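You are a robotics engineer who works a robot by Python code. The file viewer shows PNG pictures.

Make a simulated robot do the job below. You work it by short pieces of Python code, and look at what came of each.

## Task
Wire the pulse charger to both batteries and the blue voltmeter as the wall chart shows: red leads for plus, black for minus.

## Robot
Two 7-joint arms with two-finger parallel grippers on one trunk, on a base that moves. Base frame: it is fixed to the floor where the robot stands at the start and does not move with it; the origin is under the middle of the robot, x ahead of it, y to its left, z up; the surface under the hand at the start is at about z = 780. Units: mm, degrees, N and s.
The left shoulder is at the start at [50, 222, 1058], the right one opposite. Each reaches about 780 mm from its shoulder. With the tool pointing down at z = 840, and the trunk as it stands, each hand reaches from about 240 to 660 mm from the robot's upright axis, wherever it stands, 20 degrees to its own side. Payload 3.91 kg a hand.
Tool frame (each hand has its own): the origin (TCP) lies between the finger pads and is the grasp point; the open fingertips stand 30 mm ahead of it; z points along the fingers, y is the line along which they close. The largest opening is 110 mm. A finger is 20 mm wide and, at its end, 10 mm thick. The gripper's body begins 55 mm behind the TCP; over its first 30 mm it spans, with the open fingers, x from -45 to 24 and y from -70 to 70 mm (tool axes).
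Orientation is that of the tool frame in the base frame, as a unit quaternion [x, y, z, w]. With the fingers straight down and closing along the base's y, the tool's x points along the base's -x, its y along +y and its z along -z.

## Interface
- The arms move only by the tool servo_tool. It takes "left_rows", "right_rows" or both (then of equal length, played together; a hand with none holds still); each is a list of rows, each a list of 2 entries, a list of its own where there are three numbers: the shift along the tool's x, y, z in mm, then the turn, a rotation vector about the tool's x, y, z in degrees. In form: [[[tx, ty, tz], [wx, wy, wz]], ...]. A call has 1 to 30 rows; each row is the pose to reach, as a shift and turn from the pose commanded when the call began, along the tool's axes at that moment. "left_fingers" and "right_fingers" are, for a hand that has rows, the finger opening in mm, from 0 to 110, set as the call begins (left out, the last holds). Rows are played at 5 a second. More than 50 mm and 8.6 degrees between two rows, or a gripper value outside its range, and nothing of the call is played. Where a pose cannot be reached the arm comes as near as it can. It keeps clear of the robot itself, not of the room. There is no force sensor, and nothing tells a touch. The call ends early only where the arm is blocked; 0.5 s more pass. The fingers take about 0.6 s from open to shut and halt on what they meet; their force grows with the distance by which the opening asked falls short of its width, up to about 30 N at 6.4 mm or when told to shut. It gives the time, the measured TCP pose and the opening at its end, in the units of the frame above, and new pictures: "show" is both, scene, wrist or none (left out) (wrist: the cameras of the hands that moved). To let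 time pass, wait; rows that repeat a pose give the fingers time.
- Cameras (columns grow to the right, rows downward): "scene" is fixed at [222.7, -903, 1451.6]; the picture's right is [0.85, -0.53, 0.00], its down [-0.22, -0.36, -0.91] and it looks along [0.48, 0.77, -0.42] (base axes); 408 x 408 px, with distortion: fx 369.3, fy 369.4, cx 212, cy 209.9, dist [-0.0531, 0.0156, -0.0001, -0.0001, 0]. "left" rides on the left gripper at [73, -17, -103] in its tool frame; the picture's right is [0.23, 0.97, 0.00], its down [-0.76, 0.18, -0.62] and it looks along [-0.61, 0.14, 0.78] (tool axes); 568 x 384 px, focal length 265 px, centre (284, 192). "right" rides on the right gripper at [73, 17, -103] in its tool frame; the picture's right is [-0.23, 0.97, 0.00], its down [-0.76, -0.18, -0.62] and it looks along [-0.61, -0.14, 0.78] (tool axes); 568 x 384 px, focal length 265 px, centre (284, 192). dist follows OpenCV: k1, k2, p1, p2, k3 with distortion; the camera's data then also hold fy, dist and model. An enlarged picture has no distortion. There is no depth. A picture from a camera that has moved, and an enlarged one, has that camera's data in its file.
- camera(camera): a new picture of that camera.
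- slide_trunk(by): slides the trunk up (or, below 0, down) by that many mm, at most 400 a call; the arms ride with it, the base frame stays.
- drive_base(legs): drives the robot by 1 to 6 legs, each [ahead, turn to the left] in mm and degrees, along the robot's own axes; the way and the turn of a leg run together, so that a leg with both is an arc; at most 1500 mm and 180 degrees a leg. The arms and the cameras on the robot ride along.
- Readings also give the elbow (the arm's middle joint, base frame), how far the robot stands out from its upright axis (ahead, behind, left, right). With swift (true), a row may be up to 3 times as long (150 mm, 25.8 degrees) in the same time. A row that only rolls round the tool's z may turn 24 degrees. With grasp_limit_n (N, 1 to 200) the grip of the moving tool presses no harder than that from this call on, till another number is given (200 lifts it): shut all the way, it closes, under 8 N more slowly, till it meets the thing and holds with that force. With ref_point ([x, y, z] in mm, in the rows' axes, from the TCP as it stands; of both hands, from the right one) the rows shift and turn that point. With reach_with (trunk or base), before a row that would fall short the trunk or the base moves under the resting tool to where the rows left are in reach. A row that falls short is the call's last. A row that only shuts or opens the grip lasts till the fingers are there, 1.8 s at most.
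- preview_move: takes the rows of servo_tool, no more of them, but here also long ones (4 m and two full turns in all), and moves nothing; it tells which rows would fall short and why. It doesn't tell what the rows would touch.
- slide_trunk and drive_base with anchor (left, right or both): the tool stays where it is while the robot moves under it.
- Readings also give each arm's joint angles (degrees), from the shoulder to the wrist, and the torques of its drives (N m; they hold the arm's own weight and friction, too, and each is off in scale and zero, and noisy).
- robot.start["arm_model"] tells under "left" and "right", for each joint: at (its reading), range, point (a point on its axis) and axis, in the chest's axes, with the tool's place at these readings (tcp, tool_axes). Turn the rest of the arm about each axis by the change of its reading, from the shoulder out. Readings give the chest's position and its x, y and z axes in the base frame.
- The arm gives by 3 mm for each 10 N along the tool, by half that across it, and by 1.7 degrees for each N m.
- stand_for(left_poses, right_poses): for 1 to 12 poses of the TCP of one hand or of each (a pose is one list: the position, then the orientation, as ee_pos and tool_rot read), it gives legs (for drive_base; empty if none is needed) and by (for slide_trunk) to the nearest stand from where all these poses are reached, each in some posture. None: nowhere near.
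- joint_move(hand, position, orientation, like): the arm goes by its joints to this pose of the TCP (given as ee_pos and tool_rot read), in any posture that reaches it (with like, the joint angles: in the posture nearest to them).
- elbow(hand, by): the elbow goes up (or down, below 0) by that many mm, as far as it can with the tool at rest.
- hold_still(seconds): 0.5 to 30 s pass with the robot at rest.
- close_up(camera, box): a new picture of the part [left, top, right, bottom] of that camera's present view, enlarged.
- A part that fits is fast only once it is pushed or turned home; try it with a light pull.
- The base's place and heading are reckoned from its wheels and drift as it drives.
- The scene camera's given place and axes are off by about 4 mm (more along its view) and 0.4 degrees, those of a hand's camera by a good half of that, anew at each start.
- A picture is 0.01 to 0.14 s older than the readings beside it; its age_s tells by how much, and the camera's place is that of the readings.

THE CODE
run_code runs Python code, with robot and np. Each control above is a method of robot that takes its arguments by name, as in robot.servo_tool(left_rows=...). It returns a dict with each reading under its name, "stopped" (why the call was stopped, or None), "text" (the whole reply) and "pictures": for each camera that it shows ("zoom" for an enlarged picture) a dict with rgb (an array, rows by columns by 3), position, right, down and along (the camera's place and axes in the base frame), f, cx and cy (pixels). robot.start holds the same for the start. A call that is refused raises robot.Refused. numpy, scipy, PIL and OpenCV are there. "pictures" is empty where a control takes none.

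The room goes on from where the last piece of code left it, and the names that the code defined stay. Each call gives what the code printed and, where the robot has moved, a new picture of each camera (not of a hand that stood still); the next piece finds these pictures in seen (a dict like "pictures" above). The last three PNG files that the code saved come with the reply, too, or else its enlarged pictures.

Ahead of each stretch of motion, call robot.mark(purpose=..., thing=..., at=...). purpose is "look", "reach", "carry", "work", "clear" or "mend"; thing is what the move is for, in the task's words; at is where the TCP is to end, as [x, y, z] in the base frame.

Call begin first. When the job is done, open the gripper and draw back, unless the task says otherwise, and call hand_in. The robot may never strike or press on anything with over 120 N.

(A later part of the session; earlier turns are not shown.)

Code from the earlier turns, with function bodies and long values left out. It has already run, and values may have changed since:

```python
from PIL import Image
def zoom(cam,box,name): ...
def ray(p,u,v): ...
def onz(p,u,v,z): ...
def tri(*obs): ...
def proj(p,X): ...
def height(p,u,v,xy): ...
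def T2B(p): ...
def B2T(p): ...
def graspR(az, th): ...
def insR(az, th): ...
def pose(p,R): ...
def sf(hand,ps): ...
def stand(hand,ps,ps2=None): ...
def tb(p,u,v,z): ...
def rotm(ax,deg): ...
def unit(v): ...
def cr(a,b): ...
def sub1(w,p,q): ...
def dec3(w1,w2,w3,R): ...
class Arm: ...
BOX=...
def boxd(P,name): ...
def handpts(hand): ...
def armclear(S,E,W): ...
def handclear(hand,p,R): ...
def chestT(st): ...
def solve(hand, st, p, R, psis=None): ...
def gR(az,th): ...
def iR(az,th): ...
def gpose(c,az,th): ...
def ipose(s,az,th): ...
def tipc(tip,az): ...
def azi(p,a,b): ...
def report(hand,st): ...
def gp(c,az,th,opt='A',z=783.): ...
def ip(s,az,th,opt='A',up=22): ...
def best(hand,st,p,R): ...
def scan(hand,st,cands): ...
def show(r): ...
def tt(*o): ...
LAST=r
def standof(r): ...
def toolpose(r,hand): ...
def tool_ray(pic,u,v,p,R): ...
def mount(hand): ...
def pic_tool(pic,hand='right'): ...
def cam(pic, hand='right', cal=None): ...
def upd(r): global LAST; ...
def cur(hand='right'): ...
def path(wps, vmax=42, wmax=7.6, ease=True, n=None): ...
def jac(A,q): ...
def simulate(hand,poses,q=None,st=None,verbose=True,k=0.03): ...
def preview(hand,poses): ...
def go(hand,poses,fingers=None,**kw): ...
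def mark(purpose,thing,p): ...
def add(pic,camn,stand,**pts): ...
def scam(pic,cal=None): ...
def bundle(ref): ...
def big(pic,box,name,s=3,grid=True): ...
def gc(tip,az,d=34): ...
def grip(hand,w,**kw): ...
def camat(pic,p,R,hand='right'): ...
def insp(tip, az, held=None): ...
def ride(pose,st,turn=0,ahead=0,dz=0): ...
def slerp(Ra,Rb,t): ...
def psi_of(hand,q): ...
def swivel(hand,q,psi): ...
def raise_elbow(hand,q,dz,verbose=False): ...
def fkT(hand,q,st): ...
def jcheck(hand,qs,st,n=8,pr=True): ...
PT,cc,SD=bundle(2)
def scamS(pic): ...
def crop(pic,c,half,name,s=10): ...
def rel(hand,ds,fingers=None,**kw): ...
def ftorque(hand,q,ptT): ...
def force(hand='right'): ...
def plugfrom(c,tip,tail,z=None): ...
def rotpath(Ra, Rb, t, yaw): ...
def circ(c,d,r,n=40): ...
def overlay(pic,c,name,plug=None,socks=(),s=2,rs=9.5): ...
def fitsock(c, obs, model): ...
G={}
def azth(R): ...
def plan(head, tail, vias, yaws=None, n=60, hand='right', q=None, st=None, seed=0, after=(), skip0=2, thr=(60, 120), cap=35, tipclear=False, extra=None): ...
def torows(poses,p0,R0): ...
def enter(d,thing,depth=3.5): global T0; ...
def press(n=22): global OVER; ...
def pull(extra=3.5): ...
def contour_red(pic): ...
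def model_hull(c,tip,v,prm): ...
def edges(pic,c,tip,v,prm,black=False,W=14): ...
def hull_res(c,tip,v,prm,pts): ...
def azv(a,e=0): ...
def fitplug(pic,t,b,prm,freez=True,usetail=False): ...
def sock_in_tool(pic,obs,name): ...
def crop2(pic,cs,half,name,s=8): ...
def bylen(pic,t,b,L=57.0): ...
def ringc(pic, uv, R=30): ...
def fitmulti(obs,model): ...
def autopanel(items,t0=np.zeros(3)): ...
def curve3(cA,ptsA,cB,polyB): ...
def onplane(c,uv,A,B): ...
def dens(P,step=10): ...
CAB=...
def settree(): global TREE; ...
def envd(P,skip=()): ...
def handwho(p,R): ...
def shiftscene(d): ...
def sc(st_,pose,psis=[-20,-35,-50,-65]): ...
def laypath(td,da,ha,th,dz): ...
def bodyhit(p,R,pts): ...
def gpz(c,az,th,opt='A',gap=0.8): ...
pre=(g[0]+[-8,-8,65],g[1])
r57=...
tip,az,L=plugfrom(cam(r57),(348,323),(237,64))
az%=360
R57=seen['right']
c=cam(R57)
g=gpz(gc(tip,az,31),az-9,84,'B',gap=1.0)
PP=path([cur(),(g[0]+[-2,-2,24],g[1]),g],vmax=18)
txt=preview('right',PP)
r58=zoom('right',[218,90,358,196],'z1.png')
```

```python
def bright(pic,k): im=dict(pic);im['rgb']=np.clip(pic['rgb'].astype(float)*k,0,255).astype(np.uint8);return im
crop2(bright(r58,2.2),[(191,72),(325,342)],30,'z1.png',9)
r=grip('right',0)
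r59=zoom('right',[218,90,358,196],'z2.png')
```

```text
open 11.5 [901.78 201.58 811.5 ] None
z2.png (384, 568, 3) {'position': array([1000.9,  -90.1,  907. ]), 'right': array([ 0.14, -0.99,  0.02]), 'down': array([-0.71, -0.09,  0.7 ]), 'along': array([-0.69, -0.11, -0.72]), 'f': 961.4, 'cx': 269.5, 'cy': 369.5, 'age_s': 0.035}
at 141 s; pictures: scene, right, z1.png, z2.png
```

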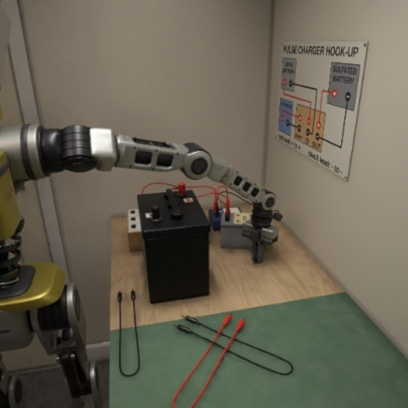

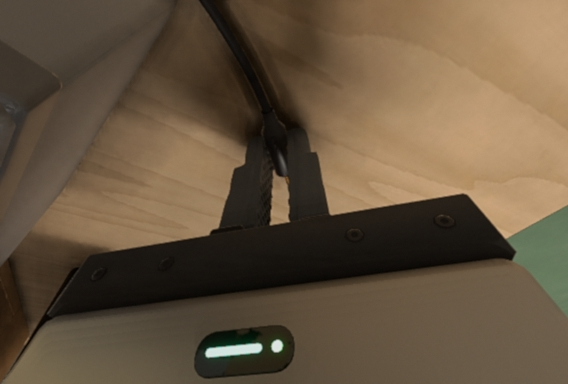

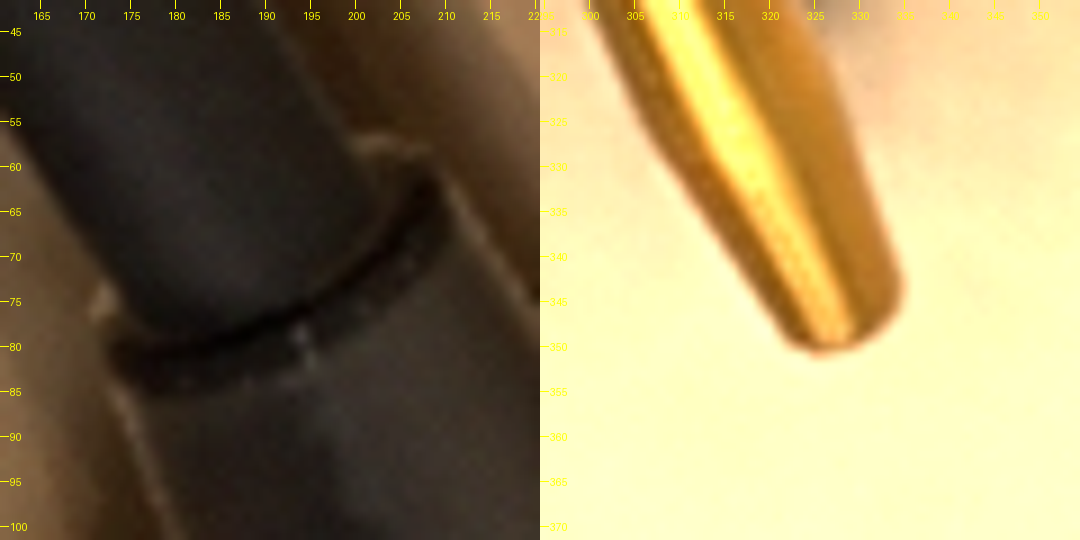

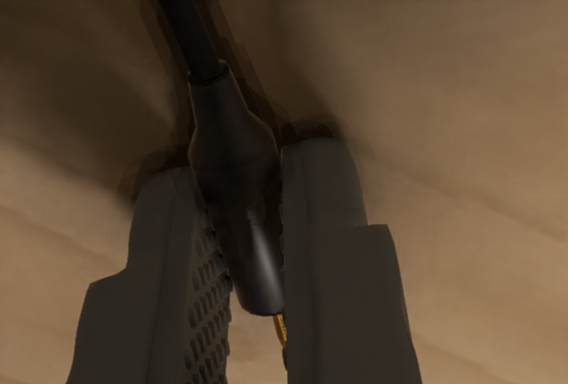

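```python
A,B,hh,tT,bT=bylen(r58,(327.5,345.5),(190,69.5));print(hh,tT,bT)
p,R=pic_tool(r58);hx=R[:,0].copy();hx[2]=0;dd=-(R.T@unit(hx));dd[1]=0;dd=unit(dd)
cen=tT+(bT-tT)*31/57;HELD=dict(tip=np.array([cen[0],-0.5,cen[2]])+dd*31,dir=dd);print(HELD)
p,R=pic_tool(r59);overlay(r59,cam(r59),'z1.png',(p+R@HELD['tip'],R@dd))
CAB['1']=dens([[554,525,870],[554,525,912],[562,523,952],[586,537,972],[633,554,975],[693,590,950],[700,625,950],[693,590,950],[739,551,960],[789,530,955],[820,525,930],[836,520,885],[836,520,840]]);settree()
p0,R0_=cur()
for azI in(10,22):
    fin=insp(G['METm']+[-2,0,-16],azI);pre2=insp(G['METm']+[-2,0,10],azI)
    PP=plan([(p0,R0_),(p0+[-8,-10,75],R0_)],[(pre2[0]+[-4,0,55],pre2[1]),pre2],[([860,200,1020],[920,300,1090]),([760,400,1060],[860,480,1120]),([530,490,1030],[620,530,1090])],yaws=[azI-40],after=[fin],n=50,tipclear=True,thr=(30,100),cap=30)
    o=simulate('right',PP+[fin],verbose=3);print(preview('right',PP+[fin]));globals()['PP%d'%azI]=PP
```

```text
27.161399746659413 [-29.66   5.93  30.3 ] [26.35 -3.02 24.63]
{'tip': array([-30.04,  -0.5 ,  30.34]), 'dir': array([-0.99,  0.  ,  0.1 ])}
-251 {'N': 30, 'yaw': -30, 'arm': 99, 'hand': 76, 'tip': 49, 'lim': 0, 'err': np.float64(9.9), 'psi': -50, 'q': [74.0, 10.0, -139.0, 65.0, -128.0, 112.0, 155.0]}
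-252 {'N': 31, 'yaw': -30, 'arm': 77, 'hand': 76, 'tip': 43, 'lim': 0, 'err': np.float64(9.8), 'psi': -50, 'q': [74.0, 10.0, -139.0, 65.0, -128.0, 111.0, 155.0]}
-261 {'N': 29, 'yaw': -30, 'arm': 81, 'hand': 77, 'tip': 25, 'lim': 0, 'err': np.float64(10.1), 'psi': -51, 'q': [74.0, 11.0, -138.0, 65.0, -129.0, 112.0, 155.0]}
[([902.0, 202.0, 812.0], [40.0, 96.0]), ([894.0, 192.0, 886.0], [40.0, 96.0]), ([918.0, 260.0, 1056.0], [39.0, 93.0]), ([785.0, 475.0, 1086.0], [25.0, 70.0]), ([547.0, 502.0, 1064.0], [22.0, 57.0]), ([482.0, 521.0, 965.0], [10.0, 6.0]), ([486.0, 521.0, 910.0], [10.0, 6.0])]
0 [898. 196. 834.] [  63.   83. -137.   39.  -25.   56.  -19.] err 0 0 arm 91 hand 22 lim 10 [ 691.  137. 1194.]
3 [900. 202. 952.] [  80.  103. -105.   57.  -74.   76.    1.] err 0 0 arm 123 hand 93 lim 39 [ 691.   50. 1232.]
6 [ 917.  255. 1053.] [ 82.  96. -80.  47. -90.  95.   2.] err 0 0 arm 121 hand 77 lim 20 [ 695.   88. 1234.]
9 [ 887.  352. 1075.] [ 84.  91. -76.  59. -97.  91.  23.] err 0 0 arm 119 hand 106 lim 24 [ 695.  112. 1232.]
12 [ 811.  460. 1086.] [  85.   82.  -76.   72. -107.   88.   51.] err 0 0 arm 117 hand 124 lim 27 [ 690.  159. 1228.]
15 [ 709.  487. 1083.] [  84.   80.  -78.   94. -114.   92.   78.] err 0 0 arm 116 hand 124 lim 23 [ 686.  173. 1225.]
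18 [ 579.  498. 1071.] [  84.   67.  -81.  109. -120.  102.  104.] err 0 0 arm 105 hand 115 lim 13 [ 665.  232. 1218.]
21 [ 524.  508. 1053.] [  85.   54.  -91.  110. -131.  112.  121.] err 0 0 arm 99 hand 107 lim 3 [ 627.  290. 1211.]
24 [ 494.  517. 1019.] [  90.   36. -115.  101. -134.  115.  139.] err 10 3 arm 142 hand 99 lim 0 [ 559.  351. 1222.]
27 [482. 521. 965.] [  88.   14. -139.   82. -123.  115.  155.] err 7 2 arm 139 hand 76 lim 0 [ 460.  391. 1201.]
30 [486. 521. 884.] [  74.   10. -139.   65. -128.  112.  155.] err 0 0 arm 103 hand 21 lim 3 [ 439.  380. 1132.]
every row is in reach
-421 {'N': 30, 'yaw': -18, 'arm': 84, 'hand': 66, 'tip': 49, 'lim': 0, 'err': np.float64(15.5), 'psi': -54, 'q': [74.0, 16.0, -137.0, 78.0, -142.0, 112.0, 156.0]}
-423 {'N': 30, 'yaw': -18, 'arm': 85, 'hand': 66, 'tip': 30, 'lim': 0, 'err': np.float64(15.6), 'psi': -53, 'q': [74.0, 16.0, -138.0, 78.0, -142.0, 112.0, 156.0]}
-441 {'N': 31, 'yaw': -18, 'arm': 72, 'hand': 66, 'tip': 42, 'lim': 0, 'err': np.float64(16.1), 'psi': -54, 'q': [74.0, 16.0, -137.0, 78.0, -142.0, 112.0, 156.0]}
[([902.0, 202.0, 812.0], [40.0, 96.0]), ([894.0, 192.0, 886.0], [40.0, 96.0]), ([918.0, 260.0, 1056.0], [39.0, 93.0]), ([785.0, 475.0, 1086.0], [31.0, 70.0]), ([547.0, 502.0, 1064.0], [29.0, 57.0]), ([484.0, 516.0, 965.0], [22.0, 6.0]), ([488.0, 516.0, 910.0], [22.0, 6.0])]
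0 [898. 196. 834.] [  63.   83. -137.   39.  -25.   56.  -19.] err 0 0 arm 91 hand 22 lim 10 [ 691.  138. 1193.]
3 [900. 202. 952.] [  80.  103. -106.   57.  -74.   75.    0.] err 0 0 arm 123 hand 93 lim 40 [ 691.   50. 1232.]
6 [ 917.  255. 1053.] [ 82.  96. -80.  47. -90.  95.   2.] err 0 0 arm 121 hand 77 lim 20 [ 695.   87. 1234.]
9 [ 887.  350. 1075.] [ 84.  92. -76.  59. -96.  91.  20.] err 0 0 arm 120 hand 107 lim 24 [ 695.  111. 1232.]
12 [ 812.  459. 1086.] [  84.   83.  -76.   73. -105.   87.   46.] err 0 0 arm 118 hand 123 lim 28 [ 690.  154. 1228.]
15 [ 711.  487. 1084.] [  84.   81.  -77.   94. -113.   89.   71.] err 0 0 arm 116 hand 124 lim 26 [ 688.  164. 1226.]
18 [ 581.  498. 1072.] [  83.   70.  -80.  111. -121.   99.   98.] err 0 0 arm 107 hand 119 lim 16 [ 670.  220. 1218.]
21 [ 525.  506. 1053.] [  83.   58.  -89.  115. -134.  108.  114.] err 0 0 arm 95 hand 104 lim 7 [ 639.  273. 1209.]
24 [ 495.  513. 1019.] [  84.   43. -108.  110. -148.  115.  130.] err 8 2 arm 105 hand 104 lim 0 [ 587.  329. 1200.]
27 [484. 516. 965.] [  86.   22. -135.   93. -141.  115.  152.] err 15 5 arm 115 hand 66 lim 0 [ 496.  380. 1194.]
30 [488. 516. 884.] [  74.   16. -137.   78. -142.  112.  156.] err 0 0 arm 84 hand 14 lim 3 [ 469.  375. 1136.]
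every row is in reach
at 141 s; pictures: scene, z1.png
```

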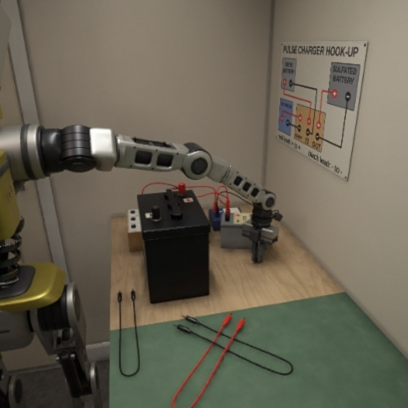

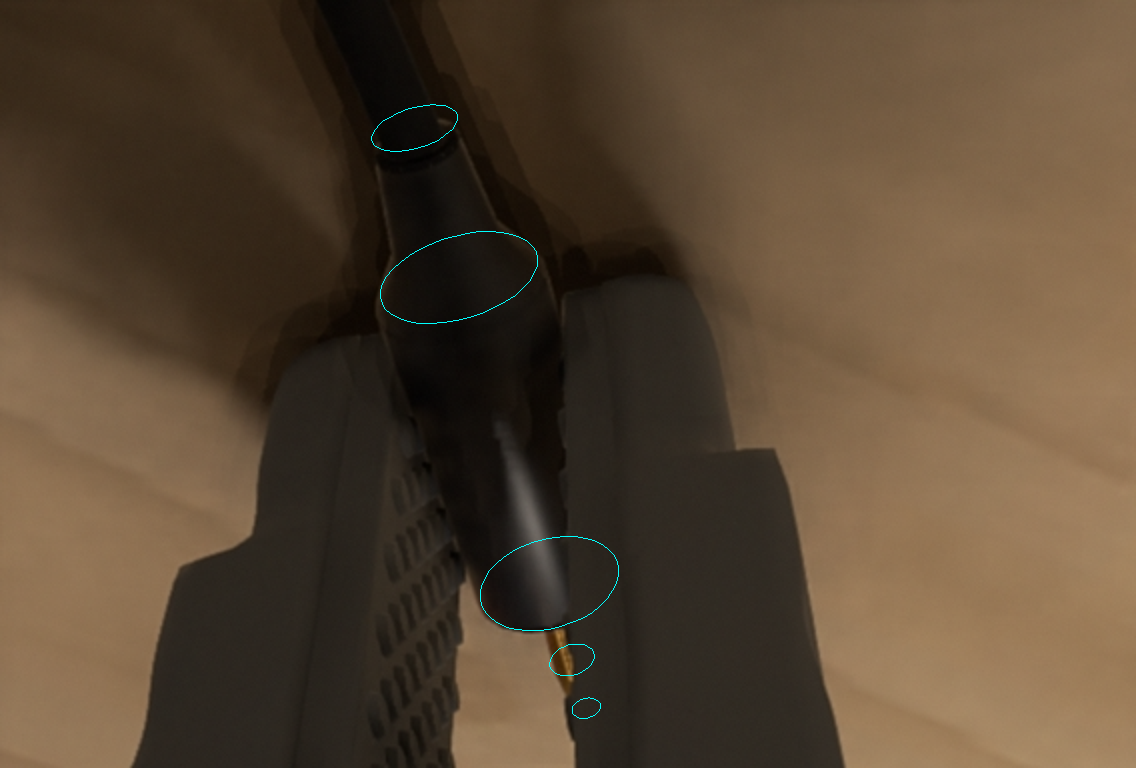

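```python
HELD['tip']=HELD['tip']+HELD['dir']*0.8
azI=8;fin=insp(G['METm']+[-2,0,-16],azI);pre2=insp(G['METm']+[-2,0,9],azI)
PP=path([(p0,R0_),(p0+[-8,-10,75],R0_),(np.array([900,265,1050.]),gR(38,92)),(np.array([790,465,1085.]),gR(26,72)),(np.array([560,505,1050.]),gR(16,50)),(np.array([492,521,965.]),gR(9,22)),pre2])
o=simulate('right',PP+[fin],verbose=0);print([(round(x[0][5]),round(x[1])) for x in o[-10:]],round(min(x[3] for x in o)));txt=preview('right',PP+[fin]);print(txt,len(PP))
if 'every row' in txt:
    mark('carry','black lead',fin[0])
    r=go('right',PP)
    s60=zoom('scene',[105,170,173,238],'z1.png');s60b=zoom('scene',[120,140,280,260],'z2.png')
```

```text
[(105, 0), (109, 0), (113, 0), (115, 4), (115, 8), (115, 9), (115, 8), (115, 7), (115, 5), (114, 0)] 87
every row is in reach 26
t 146.3 stop None at [484.9 521.1 910.9] err [-1.  -0.9  0.6] 0.5 open 11.6 q [77.4, 12.8, -135.9, 69.9, -128.0, 115.1, 153.9] elb [ 448.  385. 1148.] chest z 1226.6
z1.png (408, 408, 3) {'position': array([ 222.7, -903. , 1451.6]), 'right': array([ 0.85, -0.53,  0.  ]), 'down': array([-0.22, -0.36, -0.91]), 'along': array([ 0.48,  0.77, -0.42]), 'f': 2198.4, 'cx': 640.2, 'cy': 239.0, 'age_s': 0.033}
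z2.png (408, 408, 3) {'position': array([ 222.7, -903. , 1451.6]), 'right': array([ 0.85, -0.53,  0.  ]), 'down': array([-0.22, -0.36, -0.91]), 'along': array([ 0.48,  0.77, -0.42]), 'f': 937.2, 'cx': 234.7, 'cy': 229.2, 'age_s': 0.033}
at 146 s; pictures: scene, right, z1.png, z2.png
```

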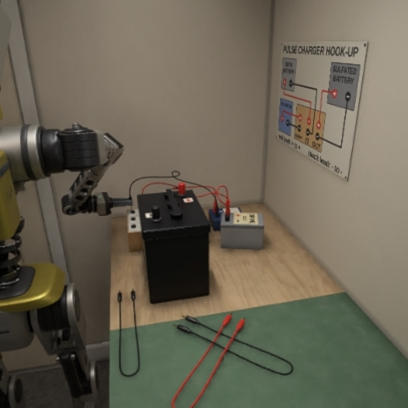

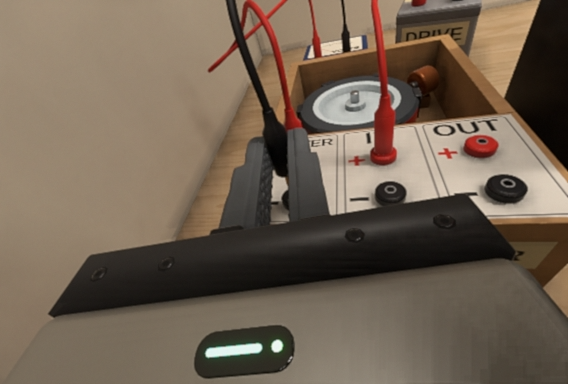

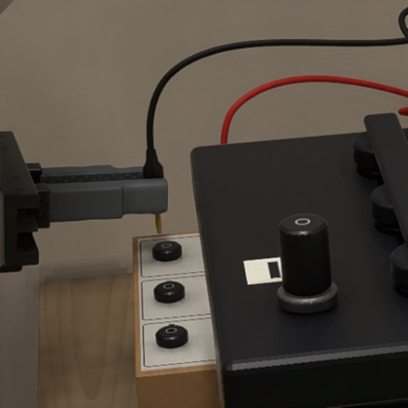

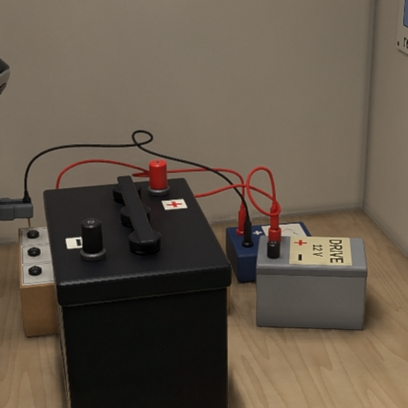

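```python
print(HELD); print(cur()); print(fin); print(pre2)
print({k:np.round(v,1) for k,v in G.items()}); print({k:np.round(v,1) for k,v in PT.items()})
```

```text
{'tip': array([-30.84,  -0.5 ,  30.42]), 'dir': array([-0.99,  0.  ,  0.1 ])}
(array([484.86, 521.15, 910.9 ]), array([[ 0.11,  0.14,  0.98],
       [ 0.01, -0.99,  0.14],
       [ 0.99, -0.  , -0.11]]))
(array([485.85, 522.04, 885.27]), array([[ 0.1 ,  0.14,  0.99],
       [ 0.01, -0.99,  0.14],
       [ 0.99,  0.  , -0.1 ]]))
(array([485.85, 522.04, 910.27]), array([[ 0.1 ,  0.14,  0.99],
       [ 0.01, -0.99,  0.14],
       [ 0.99,  0.  , -0.1 ]]))
{'OUTp': array([550.3, 401. , 867.5]), 'OUTm': array([510.3, 402.4, 867.5]), 'INp': array([552.5, 463. , 867.5]), 'INm': array([512.5, 464.4, 867.5]), 'METp': array([554.7, 524.9, 867.5]), 'METm': array([514.7, 526.3, 867.5])}
{'BA1': array([447.9, 143.3, 787.2]), 'BA2': array([485.5, 142.6, 787.1]), 'BB1': array([580.4, -37.4, 786.6]), 'BB2': array([607.2,  -9. , 787. ]), 'BIGm': array([ 568.5,  118.1, 1055. ]), 'BIGp': array([ 664.8,  267.7, 1058.8]), 'DRVm': array([831.1, 330.8, 903.2]), 'DRVp': array([846.1, 375.5, 902.9]), 'INm': array([511.9, 464. , 868.4]), 'INp': array([551.9, 462.5, 869.3]), 'METm': array([513.9, 525.7, 868.4]), 'METp': array([553.9, 524.2, 868.8]), 'OUTm': array([509.6, 402.4, 868.5]), 'OUTp': array([549.5, 400.7, 869.1]), 'RA1': array([739.6, -32.5, 787.4]), 'RA2': array([768.3, -59.3, 787.5]), 'RB2': array([828.2,  91.7, 787.1]), 'RC1': array([803.1, 182.7, 787.6]), 'RC2': array([824.6, 213.4, 787.5]), 'VMm': array([833.7, 476.2, 838.2]), 'VMp': array([836.2, 520. , 838.6])}
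at 146 s; pictures: none, as the robot has not moved
```

```python
w=robot.camera(camera='right')['pictures']['right']
s=zoom('scene',[130,205,198,273],'s61.png')
c=cam(w);p,R=cur();tip=p+R@HELD['tip'];print('tip',tip)
overlay(w,c,'w61.png',(tip,R@HELD['dir']),[G[k] for k in G])
print(autopanel([(w,'INm'),(w,'OUTm'),(w,'OUTp')]))
cs=scamS(s);print(proj(cs,tip),[(k,proj(cs,G[k]).round(1)) for k in G])
```

```text
s61.png (408, 408, 3) {'position': array([ 222.7, -903. , 1451.6]), 'right': array([ 0.85, -0.53,  0.  ]), 'down': array([-0.22, -0.36, -0.91]), 'along': array([ 0.48,  0.77, -0.42]), 'f': 2206.7, 'cx': 491.7, 'cy': 29.3, 'age_s': 0.033}
tip [511.43 525.52 876.96]
INm [388.1 188.9] [389.6 184.8] [13.7 14.9]
OUTm [505.8 182.8] [508.3 178.5] [14.8 16.9]
OUTp [480.5 140.7] [482.2 137. ] [11.9 14.2]
(array([ 1.26, -0.99,  2.05]), array([ 0. ,  0.3, -0.2, -0.1,  0.2, -0.2]))
[11.28 23.34] [('OUTp', array([ 90.8, 115.6])), ('OUTm', array([ 21.7, 122.1])), ('INp', array([85.9, 71.2])), ('INm', array([19.7, 77.2])), ('METp', array([81.5, 30.3])), ('METm', array([17.8, 35.8]))]
at 146 s; pictures: s61.png, w61.png
```

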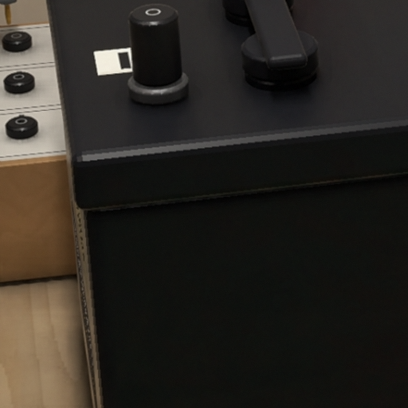

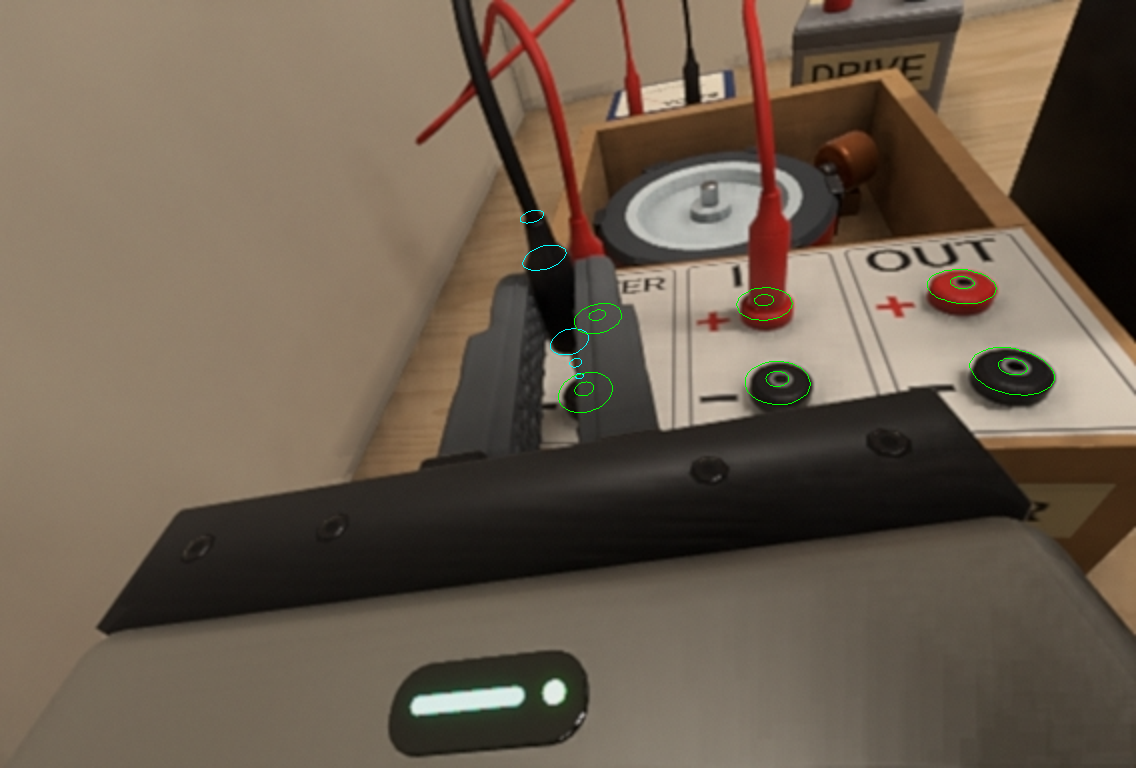

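```python
s=zoom('scene',[100,176,168,244],'s62.png');cs=scamS(s);print(proj(cs,tip),proj(cs,G['METm']))
crop(s,(195,205),40,'c62.png',10)
wz=zoom('right',[240,100,336,164],'w62.png')
lw=robot.camera(camera='left')['pictures']['left'];Image.fromarray(lw['rgb']).resize((1136,768),Image.BICUBIC).save('l62.png')
```

```text
s62.png (408, 408, 3) {'position': array([ 222.7, -903. , 1451.6]), 'right': array([ 0.85, -0.53,  0.  ]), 'down': array([-0.22, -0.36, -0.91]), 'along': array([ 0.48,  0.77, -0.42]), 'f': 2198.4, 'cx': 670.2, 'cy': 203.1, 'age_s': 0.033}
[191.59 197.17] [198.05 209.6 ]
w62.png (384, 568, 3) {'position': array([531.9, 334.3, 994. ]), 'right': array([-0.21, -0.95, -0.23]), 'down': array([-0.66,  0.31, -0.69]), 'along': array([ 0.73,  0.01, -0.69]), 'f': 1570.2, 'cx': 260.3, 'cy': 547.0, 'age_s': 0.048}
at 146 s; pictures: c62.png, w62.png, l62.png
```

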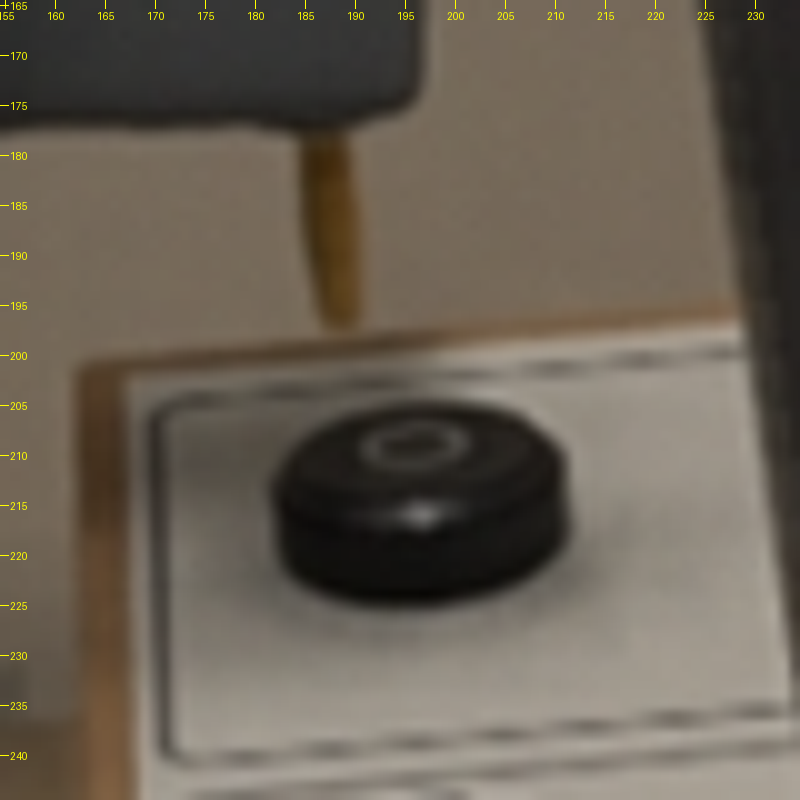

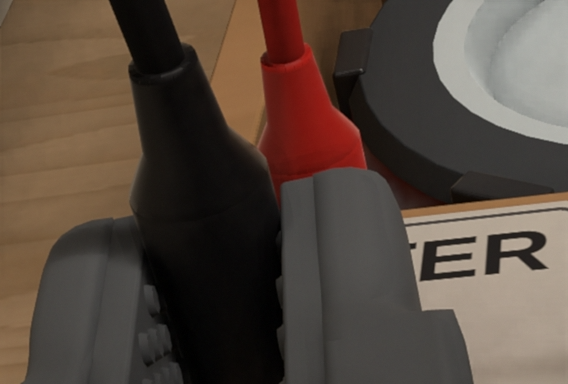

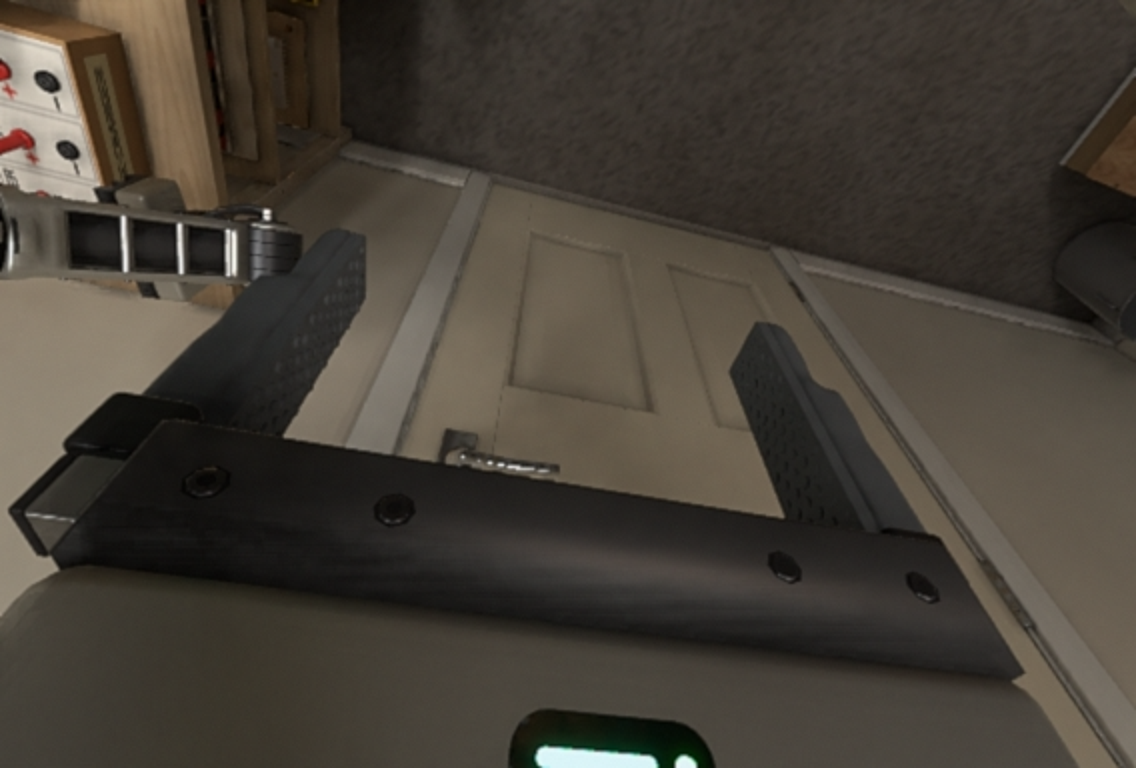

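```python
mark('carry','black lead to METER minus',cur()[0]+[4,0,-6])
r=rel('right',[[3.0,-0.2,-2.5],[4.1,-0.2,-5.5],[4.1,-0.2,-5.5]]);print(r['right_joint angles'],azth(cur()[1]))
w=robot.camera(camera='right')['pictures']['right']
s=zoom('scene',[100,176,168,244],'s63.png');cs=scamS(s)
p,R=cur();tip=p+R@HELD['tip'];t,e=autopanel([(w,'INm'),(w,'OUTm'),(w,'OUTp')]);print(t,e,'d',G['METm']+t-tip)
crop(s,(195,205),30,'c63.png',12)
```

```text
t 147.3 stop None moved [ 3.9 -0.3 -6.1] at [488.8 520.8 904.8] open 11.6 tq [9.98, -0.22, 3.01, -1.07, -0.32, 0.9, 0.06]
[76.5, 12.7, -136.3, 68.6, -128.4, 114.6, 153.7] (np.float64(7.976670625830906), np.float64(5.686123131734661))
s63.png (408, 408, 3) {'position': array([ 222.7, -903. , 1451.6]), 'right': array([ 0.85, -0.53,  0.  ]), 'down': array([-0.22, -0.36, -0.91]), 'along': array([ 0.48,  0.77, -0.42]), 'f': 2198.4, 'cx': 670.2, 'cy': 203.1, 'age_s': 0.034}
INm [391.5 188.9] [391.  183.9] [12.7 14.5]
OUTm [514.8 182.4] [514.8 177.5] [15.1 15.7]
OUTp [486.8 139.3] [486.6 134.4] [12.9 14.3]
[1.44 0.19 2.61] [-0.1  0.2  0.  -0.4  0.1  0.3] d [ 0.44  1.51 -0.96]
at 147 s; pictures: scene, right, s63.png, c63.png
```

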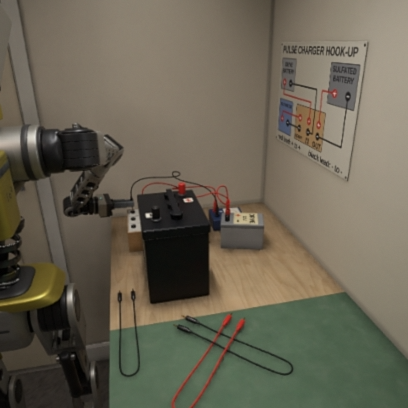

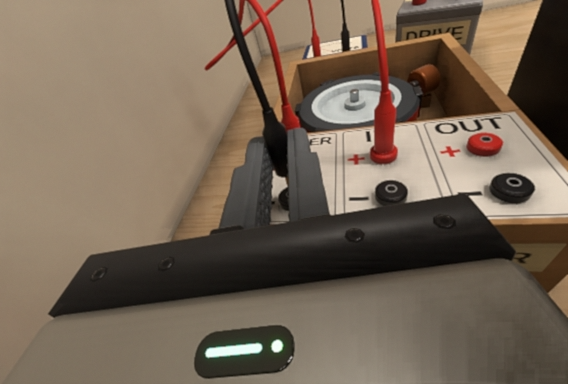

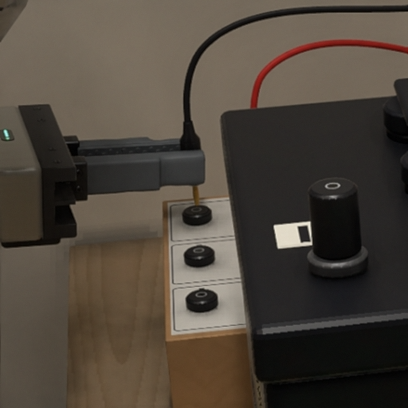

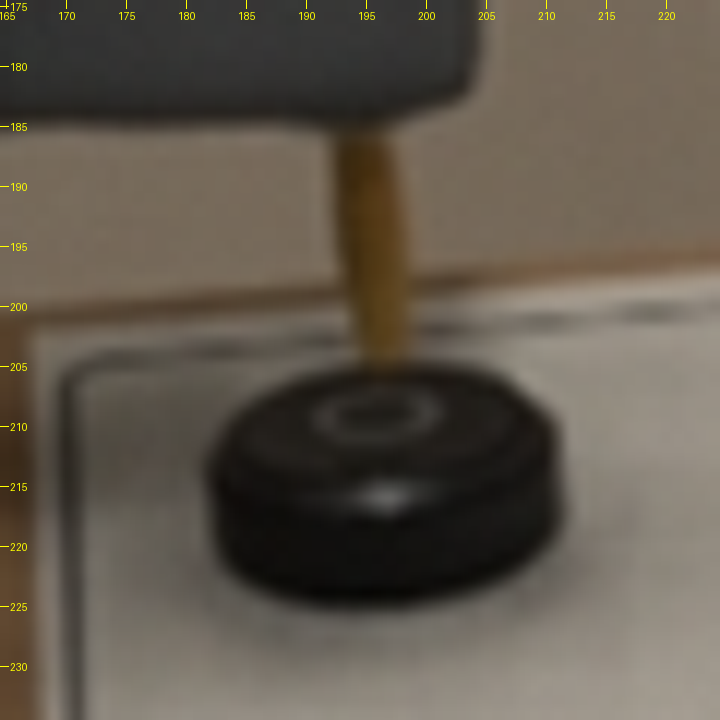

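```python
wz=zoom('right',[240,150,336,214],'w63.png');c=cam(wz)
wz2=dict(wz);wz2['rgb']=np.clip(wz['rgb'].astype(float)**0.6*255**0.4,0,255).astype(np.uint8)
overlay(wz2,c,'w63o.png',(tip,R@HELD['dir']),[G['METm']+t],rs=9.5)
wy=zoom('right',[345,150,441,214],'w63b.png');c2=cam(wy)
wy2=dict(wy);wy2['rgb']=np.clip(wy['rgb'].astype(float)**0.6*255**0.4,0,255).astype(np.uint8)
overlay(wy2,c2,'w63bo.png',None,[G['INm']+t],rs=9.5)
import os;os.remove('w63.png');os.remove('w63b.png')
```

```text
w63.png (384, 568, 3) {'position': array([535.9, 334.6, 988.3]), 'right': array([-0.21, -0.95, -0.22]), 'down': array([-0.65,  0.31, -0.7 ]), 'along': array([ 0.73, -0.  , -0.68]), 'f': 1570.2, 'cx': 260.3, 'cy': 251.2, 'age_s': 0.049}
w63b.png (384, 568, 3) {'position': array([535.9, 334.6, 988.3]), 'right': array([-0.21, -0.95, -0.22]), 'down': array([-0.65,  0.31, -0.7 ]), 'along': array([ 0.73, -0.  , -0.68]), 'f': 1570.2, 'cx': -360.9, 'cy': 251.2, 'age_s': 0.049}
at 147 s; pictures: w63o.png, w63bo.png
```

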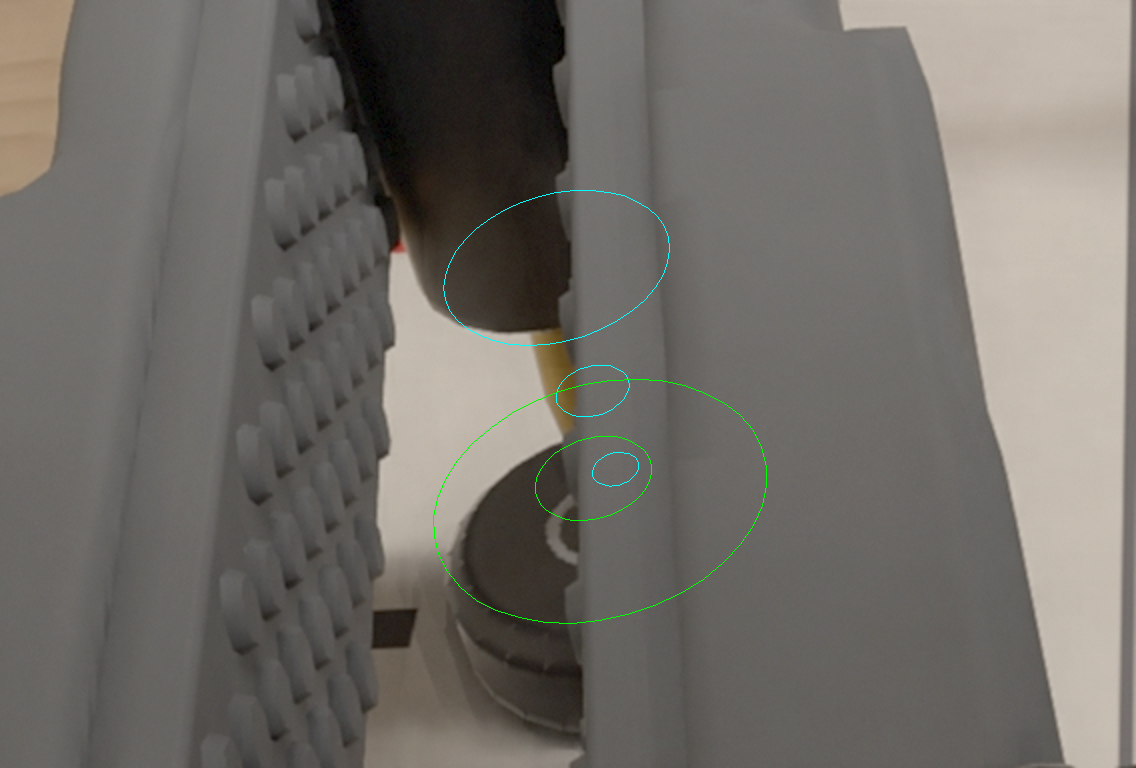

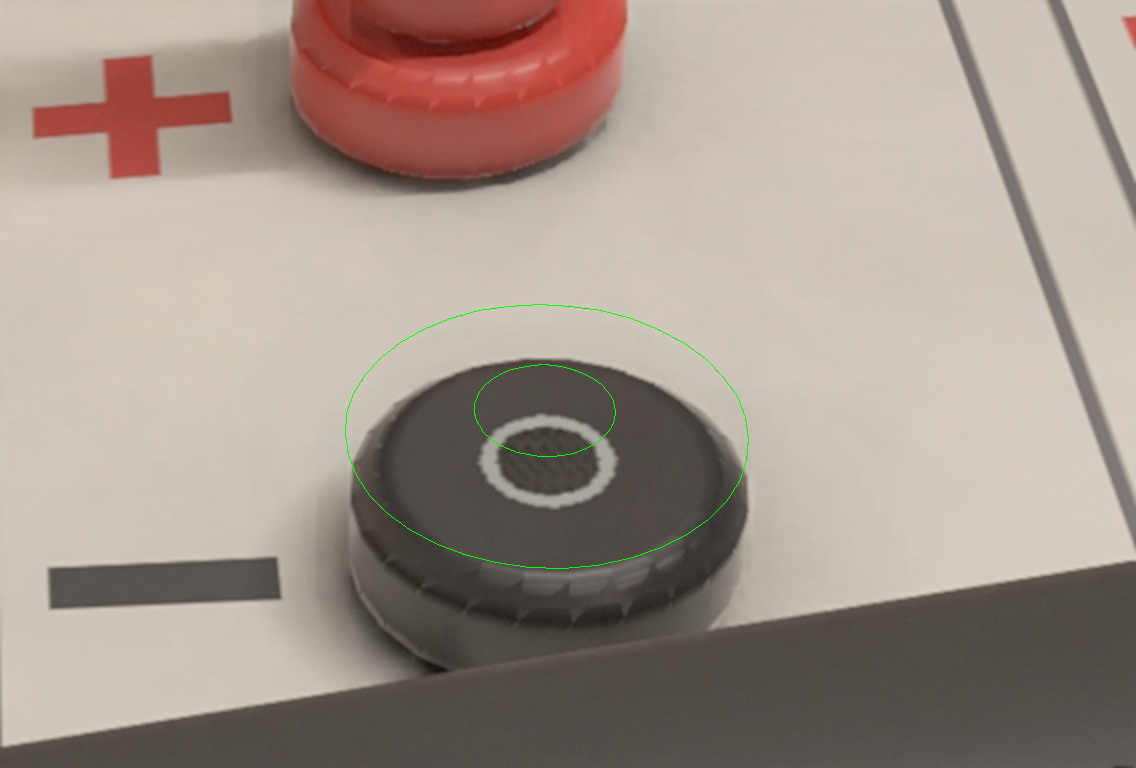

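```python
H=tri((c,603/2-.5,525/2-.5),(cs,196,209));T=tri((c,604/2-.5,455/2-.5),(cs,196.3,204.8));print(H,T,H[0]-T[0])
print(onz(c2,273.5,230,867.5),G['INm'],onz(c,301,262,867.5),G['METm'],tip)
```

```text
(array([513.71, 525.97, 868.48]), array([0.24, 0.24])) (array([514.48, 524.94, 872.33]), array([0.81, 0.81])) [-0.77  1.03 -3.85]
[512.93 464.41 867.5 ] [512.5  464.36 867.53] [515.01 526.4  867.5 ] [514.68 526.32 867.53] [515.68 525.   871.1 ]
at 147 s; pictures: none, as the robot has not moved
```

```python
r=enter([-0.5,1.2,-3.6],'black plug into METER minus');print(r['right_joint angles'])
s=zoom('scene',[100,176,168,244],'s64.png');crop(s,(195,205),30,'c64.png',12)
wz=zoom('right',[240,150,336,214],'w64.png')
```

```text
t 148.2 stop None moved [-0.2  1.1 -6.1] at [488.6 521.9 898.7] open 11.6 tq [9.82, -0.06, 2.84, -1.03, -0.32, 0.69, 0.03]
F 0.4
[75.3, 11.9, -136.4, 66.7, -128.7, 113.9, 153.4]
s64.png (408, 408, 3) {'position': array([ 222.7, -903. , 1451.6]), 'right': array([ 0.85, -0.53,  0.  ]), 'down': array([-0.22, -0.36, -0.91]), 'along': array([ 0.48,  0.77, -0.42]), 'f': 2198.4, 'cx': 670.2, 'cy': 203.1, 'age_s': 0.026}
w64.png (384, 568, 3) {'position': array([533.6, 335.9, 980.8]), 'right': array([-0.21, -0.95, -0.22]), 'down': array([-0.65,  0.3 , -0.7 ]), 'along': array([ 0.73,  0.  , -0.68]), 'f': 1570.2, 'cx': 260.3, 'cy': 251.2, 'age_s': 0.041}
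at 148 s; pictures: scene, right, s64.png, c64.png, w64.png
```

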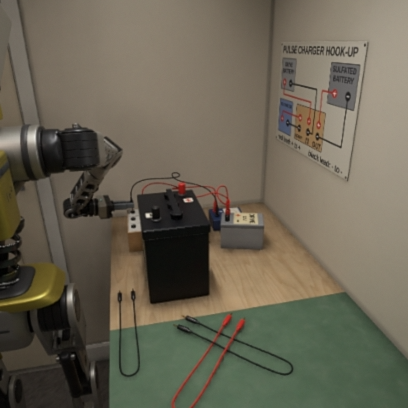

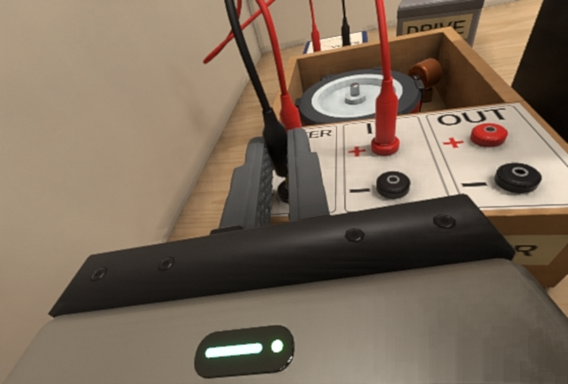

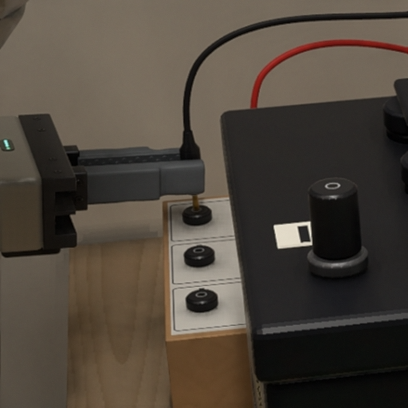

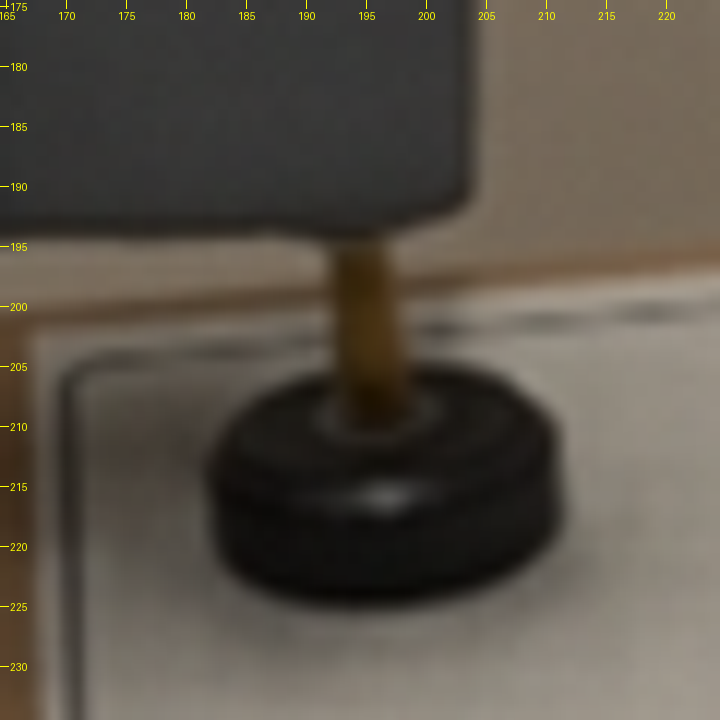

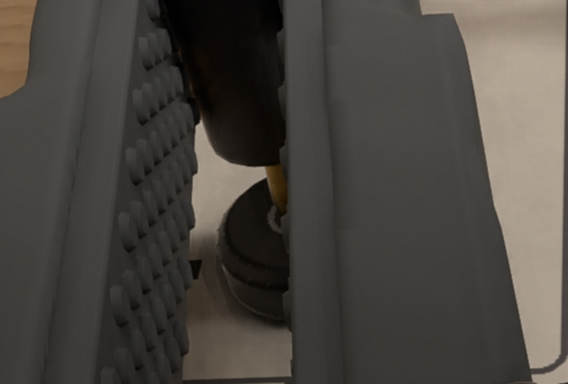

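```python
r=press(22)
wz=zoom('right',[240,130,336,194],'w65.png')
r=pull(2.5)
wz=zoom('right',[240,130,336,194],'w66.png')
s=zoom('scene',[100,176,168,244],'s66.png')
```

```text
t 149.1 stop None moved [ -0.3  -0.  -12.7] at [488.3 521.9 886. ] open 11.6 tq [4.3, -0.69, 2.72, -0.25, 0.26, -3.03, 0.14]
F 13.5 over 9.299999999999955
w65.png (384, 568, 3) {'position': array([532.9, 337.7, 966.3]), 'right': array([-0.21, -0.95, -0.23]), 'down': array([-0.63,  0.31, -0.71]), 'along': array([ 0.75, -0.  , -0.67]), 'f': 1570.2, 'cx': 260.3, 'cy': 369.5, 'age_s': 0.029}
t 149.9 stop None moved [ 0.8 -0.1 -0.1] at [489.1 521.8 885.9] open 11.6 tq [12.45, 1.34, 3.04, -1.63, -0.78, 1.48, 0.02]
F -5.4
w66.png (384, 568, 3) {'position': array([536.5, 336.8, 969.4]), 'right': array([-0.21, -0.95, -0.22]), 'down': array([-0.65,  0.3 , -0.69]), 'along': array([ 0.73, -0.  , -0.69]), 'f': 1570.2, 'cx': 260.3, 'cy': 369.5, 'age_s': 0.03}
s66.png (408, 408, 3) {'position': array([ 222.7, -903. , 1451.6]), 'right': array([ 0.85, -0.53,  0.  ]), 'down': array([-0.22, -0.36, -0.91]), 'along': array([ 0.48,  0.77, -0.42]), 'f': 2198.4, 'cx': 670.2, 'cy': 203.1, 'age_s': 0.049}
at 150 s; pictures: scene, right, w65.png, w66.png, s66.png
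```

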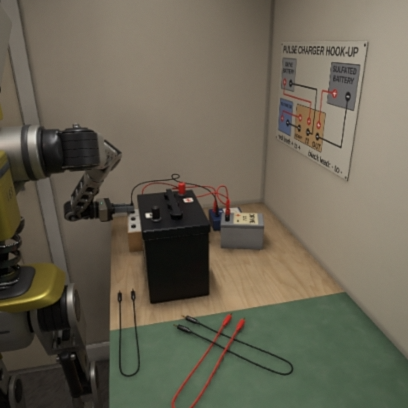

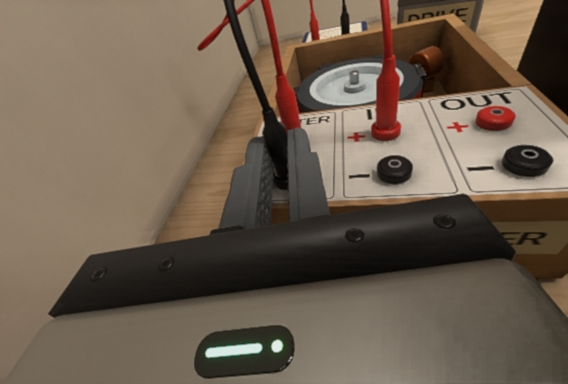

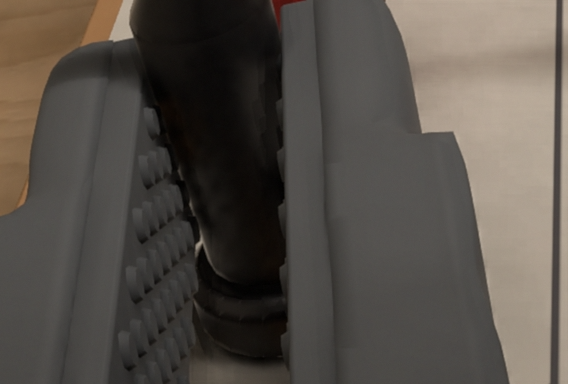

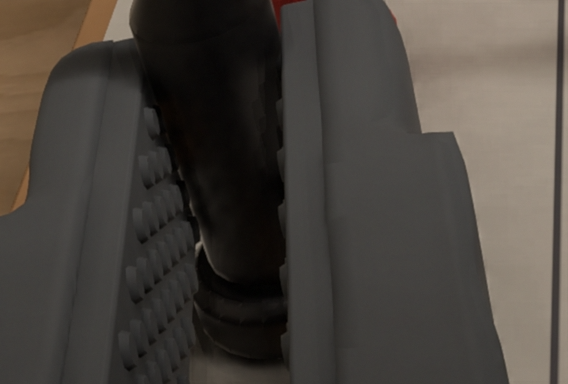

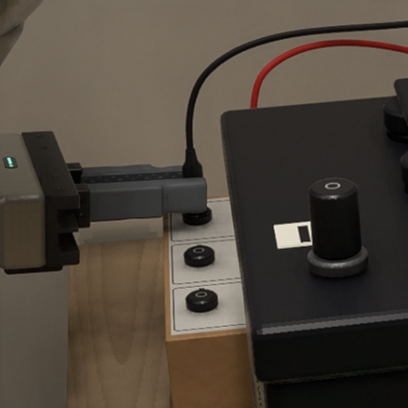

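```python
st=standof(LAST);print(st)
sS=zoom('scene',[95,270,205,380],'s67.png')
c1=gc(PT['BA1'],90)
for opt,th in [('A',46),('A',60),('B',72),('B',84),('B',95)]:
    g=gpz(c1,90,th,opt)
    print(opt,th,handwho(*g),[(b,sc((174,b,90,st[3]),g,psis=[-20,-35,-50,-65,-80,-95])) for b in (-400,-300,-200,-100,0)])
HA=dict(tip=np.array([18,0,48.]),dir=np.array([np.sin(np.radians(46)),0,np.cos(np.radians(46))]))
print(gpz(c1,90,46,'A')[1].T@np.array([0,1,0]))
for az in (0,15,30,45,60,75):
    pz=insp(G['INm']+[0,0,-15],az,HA)
    print('A',az,handwho(*pz),[(b,sc((174,b,90,st[3]),pz,psis=[-20,-35,-50,-65,-80,-95])) for b in (-300,-200,-100,0,50)])
for az in (0,15,30,45):
    pz=insp(G['INm']+[0,0,-15],az,HELD)
    print('B',az,handwho(*pz),[(b,sc((174,b,90,st[3]),pz,psis=[-20,-35,-50,-65,-80,-95])) for b in (-300,-200,-100,0,50)])
```

```text
(np.float64(175.27092087844764), np.float64(51.274499455586536), np.float64(89.777236978465), np.float64(1227.1))
s67.png (408, 408, 3) {'position': array([ 222.7, -903. , 1451.6]), 'right': array([ 0.85, -0.53,  0.  ]), 'down': array([-0.22, -0.36, -0.91]), 'along': array([ 0.48,  0.77, -0.42]), 'f': 1338.1, 'cx': 432.0, 'cy': -218.0, 'age_s': 0.049}
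A 46 [(2, 'big', 27), (37, 'table', 6)] [(-400, (72, -80, 95)), (-300, (72, -80, 113)), (-200, (64, -65, 125)), (-100, (58, -20, 129)), (0, None)]
A 60 [(2, 'big', 27), (47, 'table', 34)] [(-400, (41, -65, 91)), (-300, (41, -95, 111)), (-200, (41, -95, 126)), (-100, (19, -50, 135)), (0, None)]
B 72 [(2, 'big', 0), (52, 'table', 35)] [(-400, (19, -95, 83)), (-300, (11, -95, 106)), (-200, (6, -95, 124)), (-100, (9, -95, 135)), (0, (-3, -20, 140))]
B 84 [(2, 'big', 0), (54, 'pm', 32)] [(-400, (13, -50, 72)), (-300, (8, -50, 99)), (-200, (-4, -65, 119)), (-100, (-9, -65, 133)), (0, None)]
B 95 [(2, 'big', 0), (52, 'pm', 32)] [(-400, (16, -50, 58)), (-300, (10, -50, 90)), (-200, (-7, -65, 112)), (-100, (-15, -80, 128)), (0, (-15, -80, 139))]
[ 0.72 -0.    0.69]
A 0 [(46, 'chg', 35), (72, 'cab', 0)] [(-300, None), (-200, None), (-100, (98, -65, 47)), (0, (96, -65, 84)), (50, (103, -65, 98))]
A 15 [(43, 'chg', 35), (66, 'big', 0)] [(-300, None), (-200, None), (-100, (84, -65, 66)), (0, (82, -65, 96)), (50, (87, -65, 107))]
A 30 [(42, 'chg', 35), (54, 'big', 2)] [(-300, None), (-200, (70, -80, 35)), (-100, (53, -80, 79)), (0, (44, -80, 105)), (50, (67, -65, 115))]
A 45 [(34, 'big', 16), (42, 'chg', 35)] [(-300, None), (-200, (62, -65, 54)), (-100, (53, -65, 88)), (0, (48, -65, 112)), (50, (45, -65, 122))]
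A 60 [(6, 'big', 17), (42, 'chg', 35)] [(-300, None), (-200, (36, -65, 64)), (-100, (30, -65, 95)), (0, (26, -65, 117)), (50, (24, -65, 126))]
A 75 [(-5, 'big', 31), (37, 'cab', 0)] [(-300, None), (-200, (6, -50, 68)), (-100, (6, -65, 97)), (0, (6, -65, 118)), (50, (6, -65, 127))]
B 0 [(26, 'chg', 34), (67, 'table', 0)] [(-300, None), (-200, None), (-100, None), (0, None), (50, None)]
B 15 [(19, 'chg', 36), (67, 'table', 3)] [(-300, None), (-200, None), (-100, (80, -65, 38)), (0, None), (50, None)]
B 30 [(11, 'chg', 12), (56, 'big', 27)] [(-300, None), (-200, None), (-100, (49, -65, 62)), (0, None), (50, None)]
B 45 [(7, 'chg', 9), (33, 'big', 12)] [(-300, None), (-200, (49, -65, 40)), (-100, (40, -50, 76)), (0, (-25, -80, 98)), (50, None)]
at 150 s; pictures: s67.png
```

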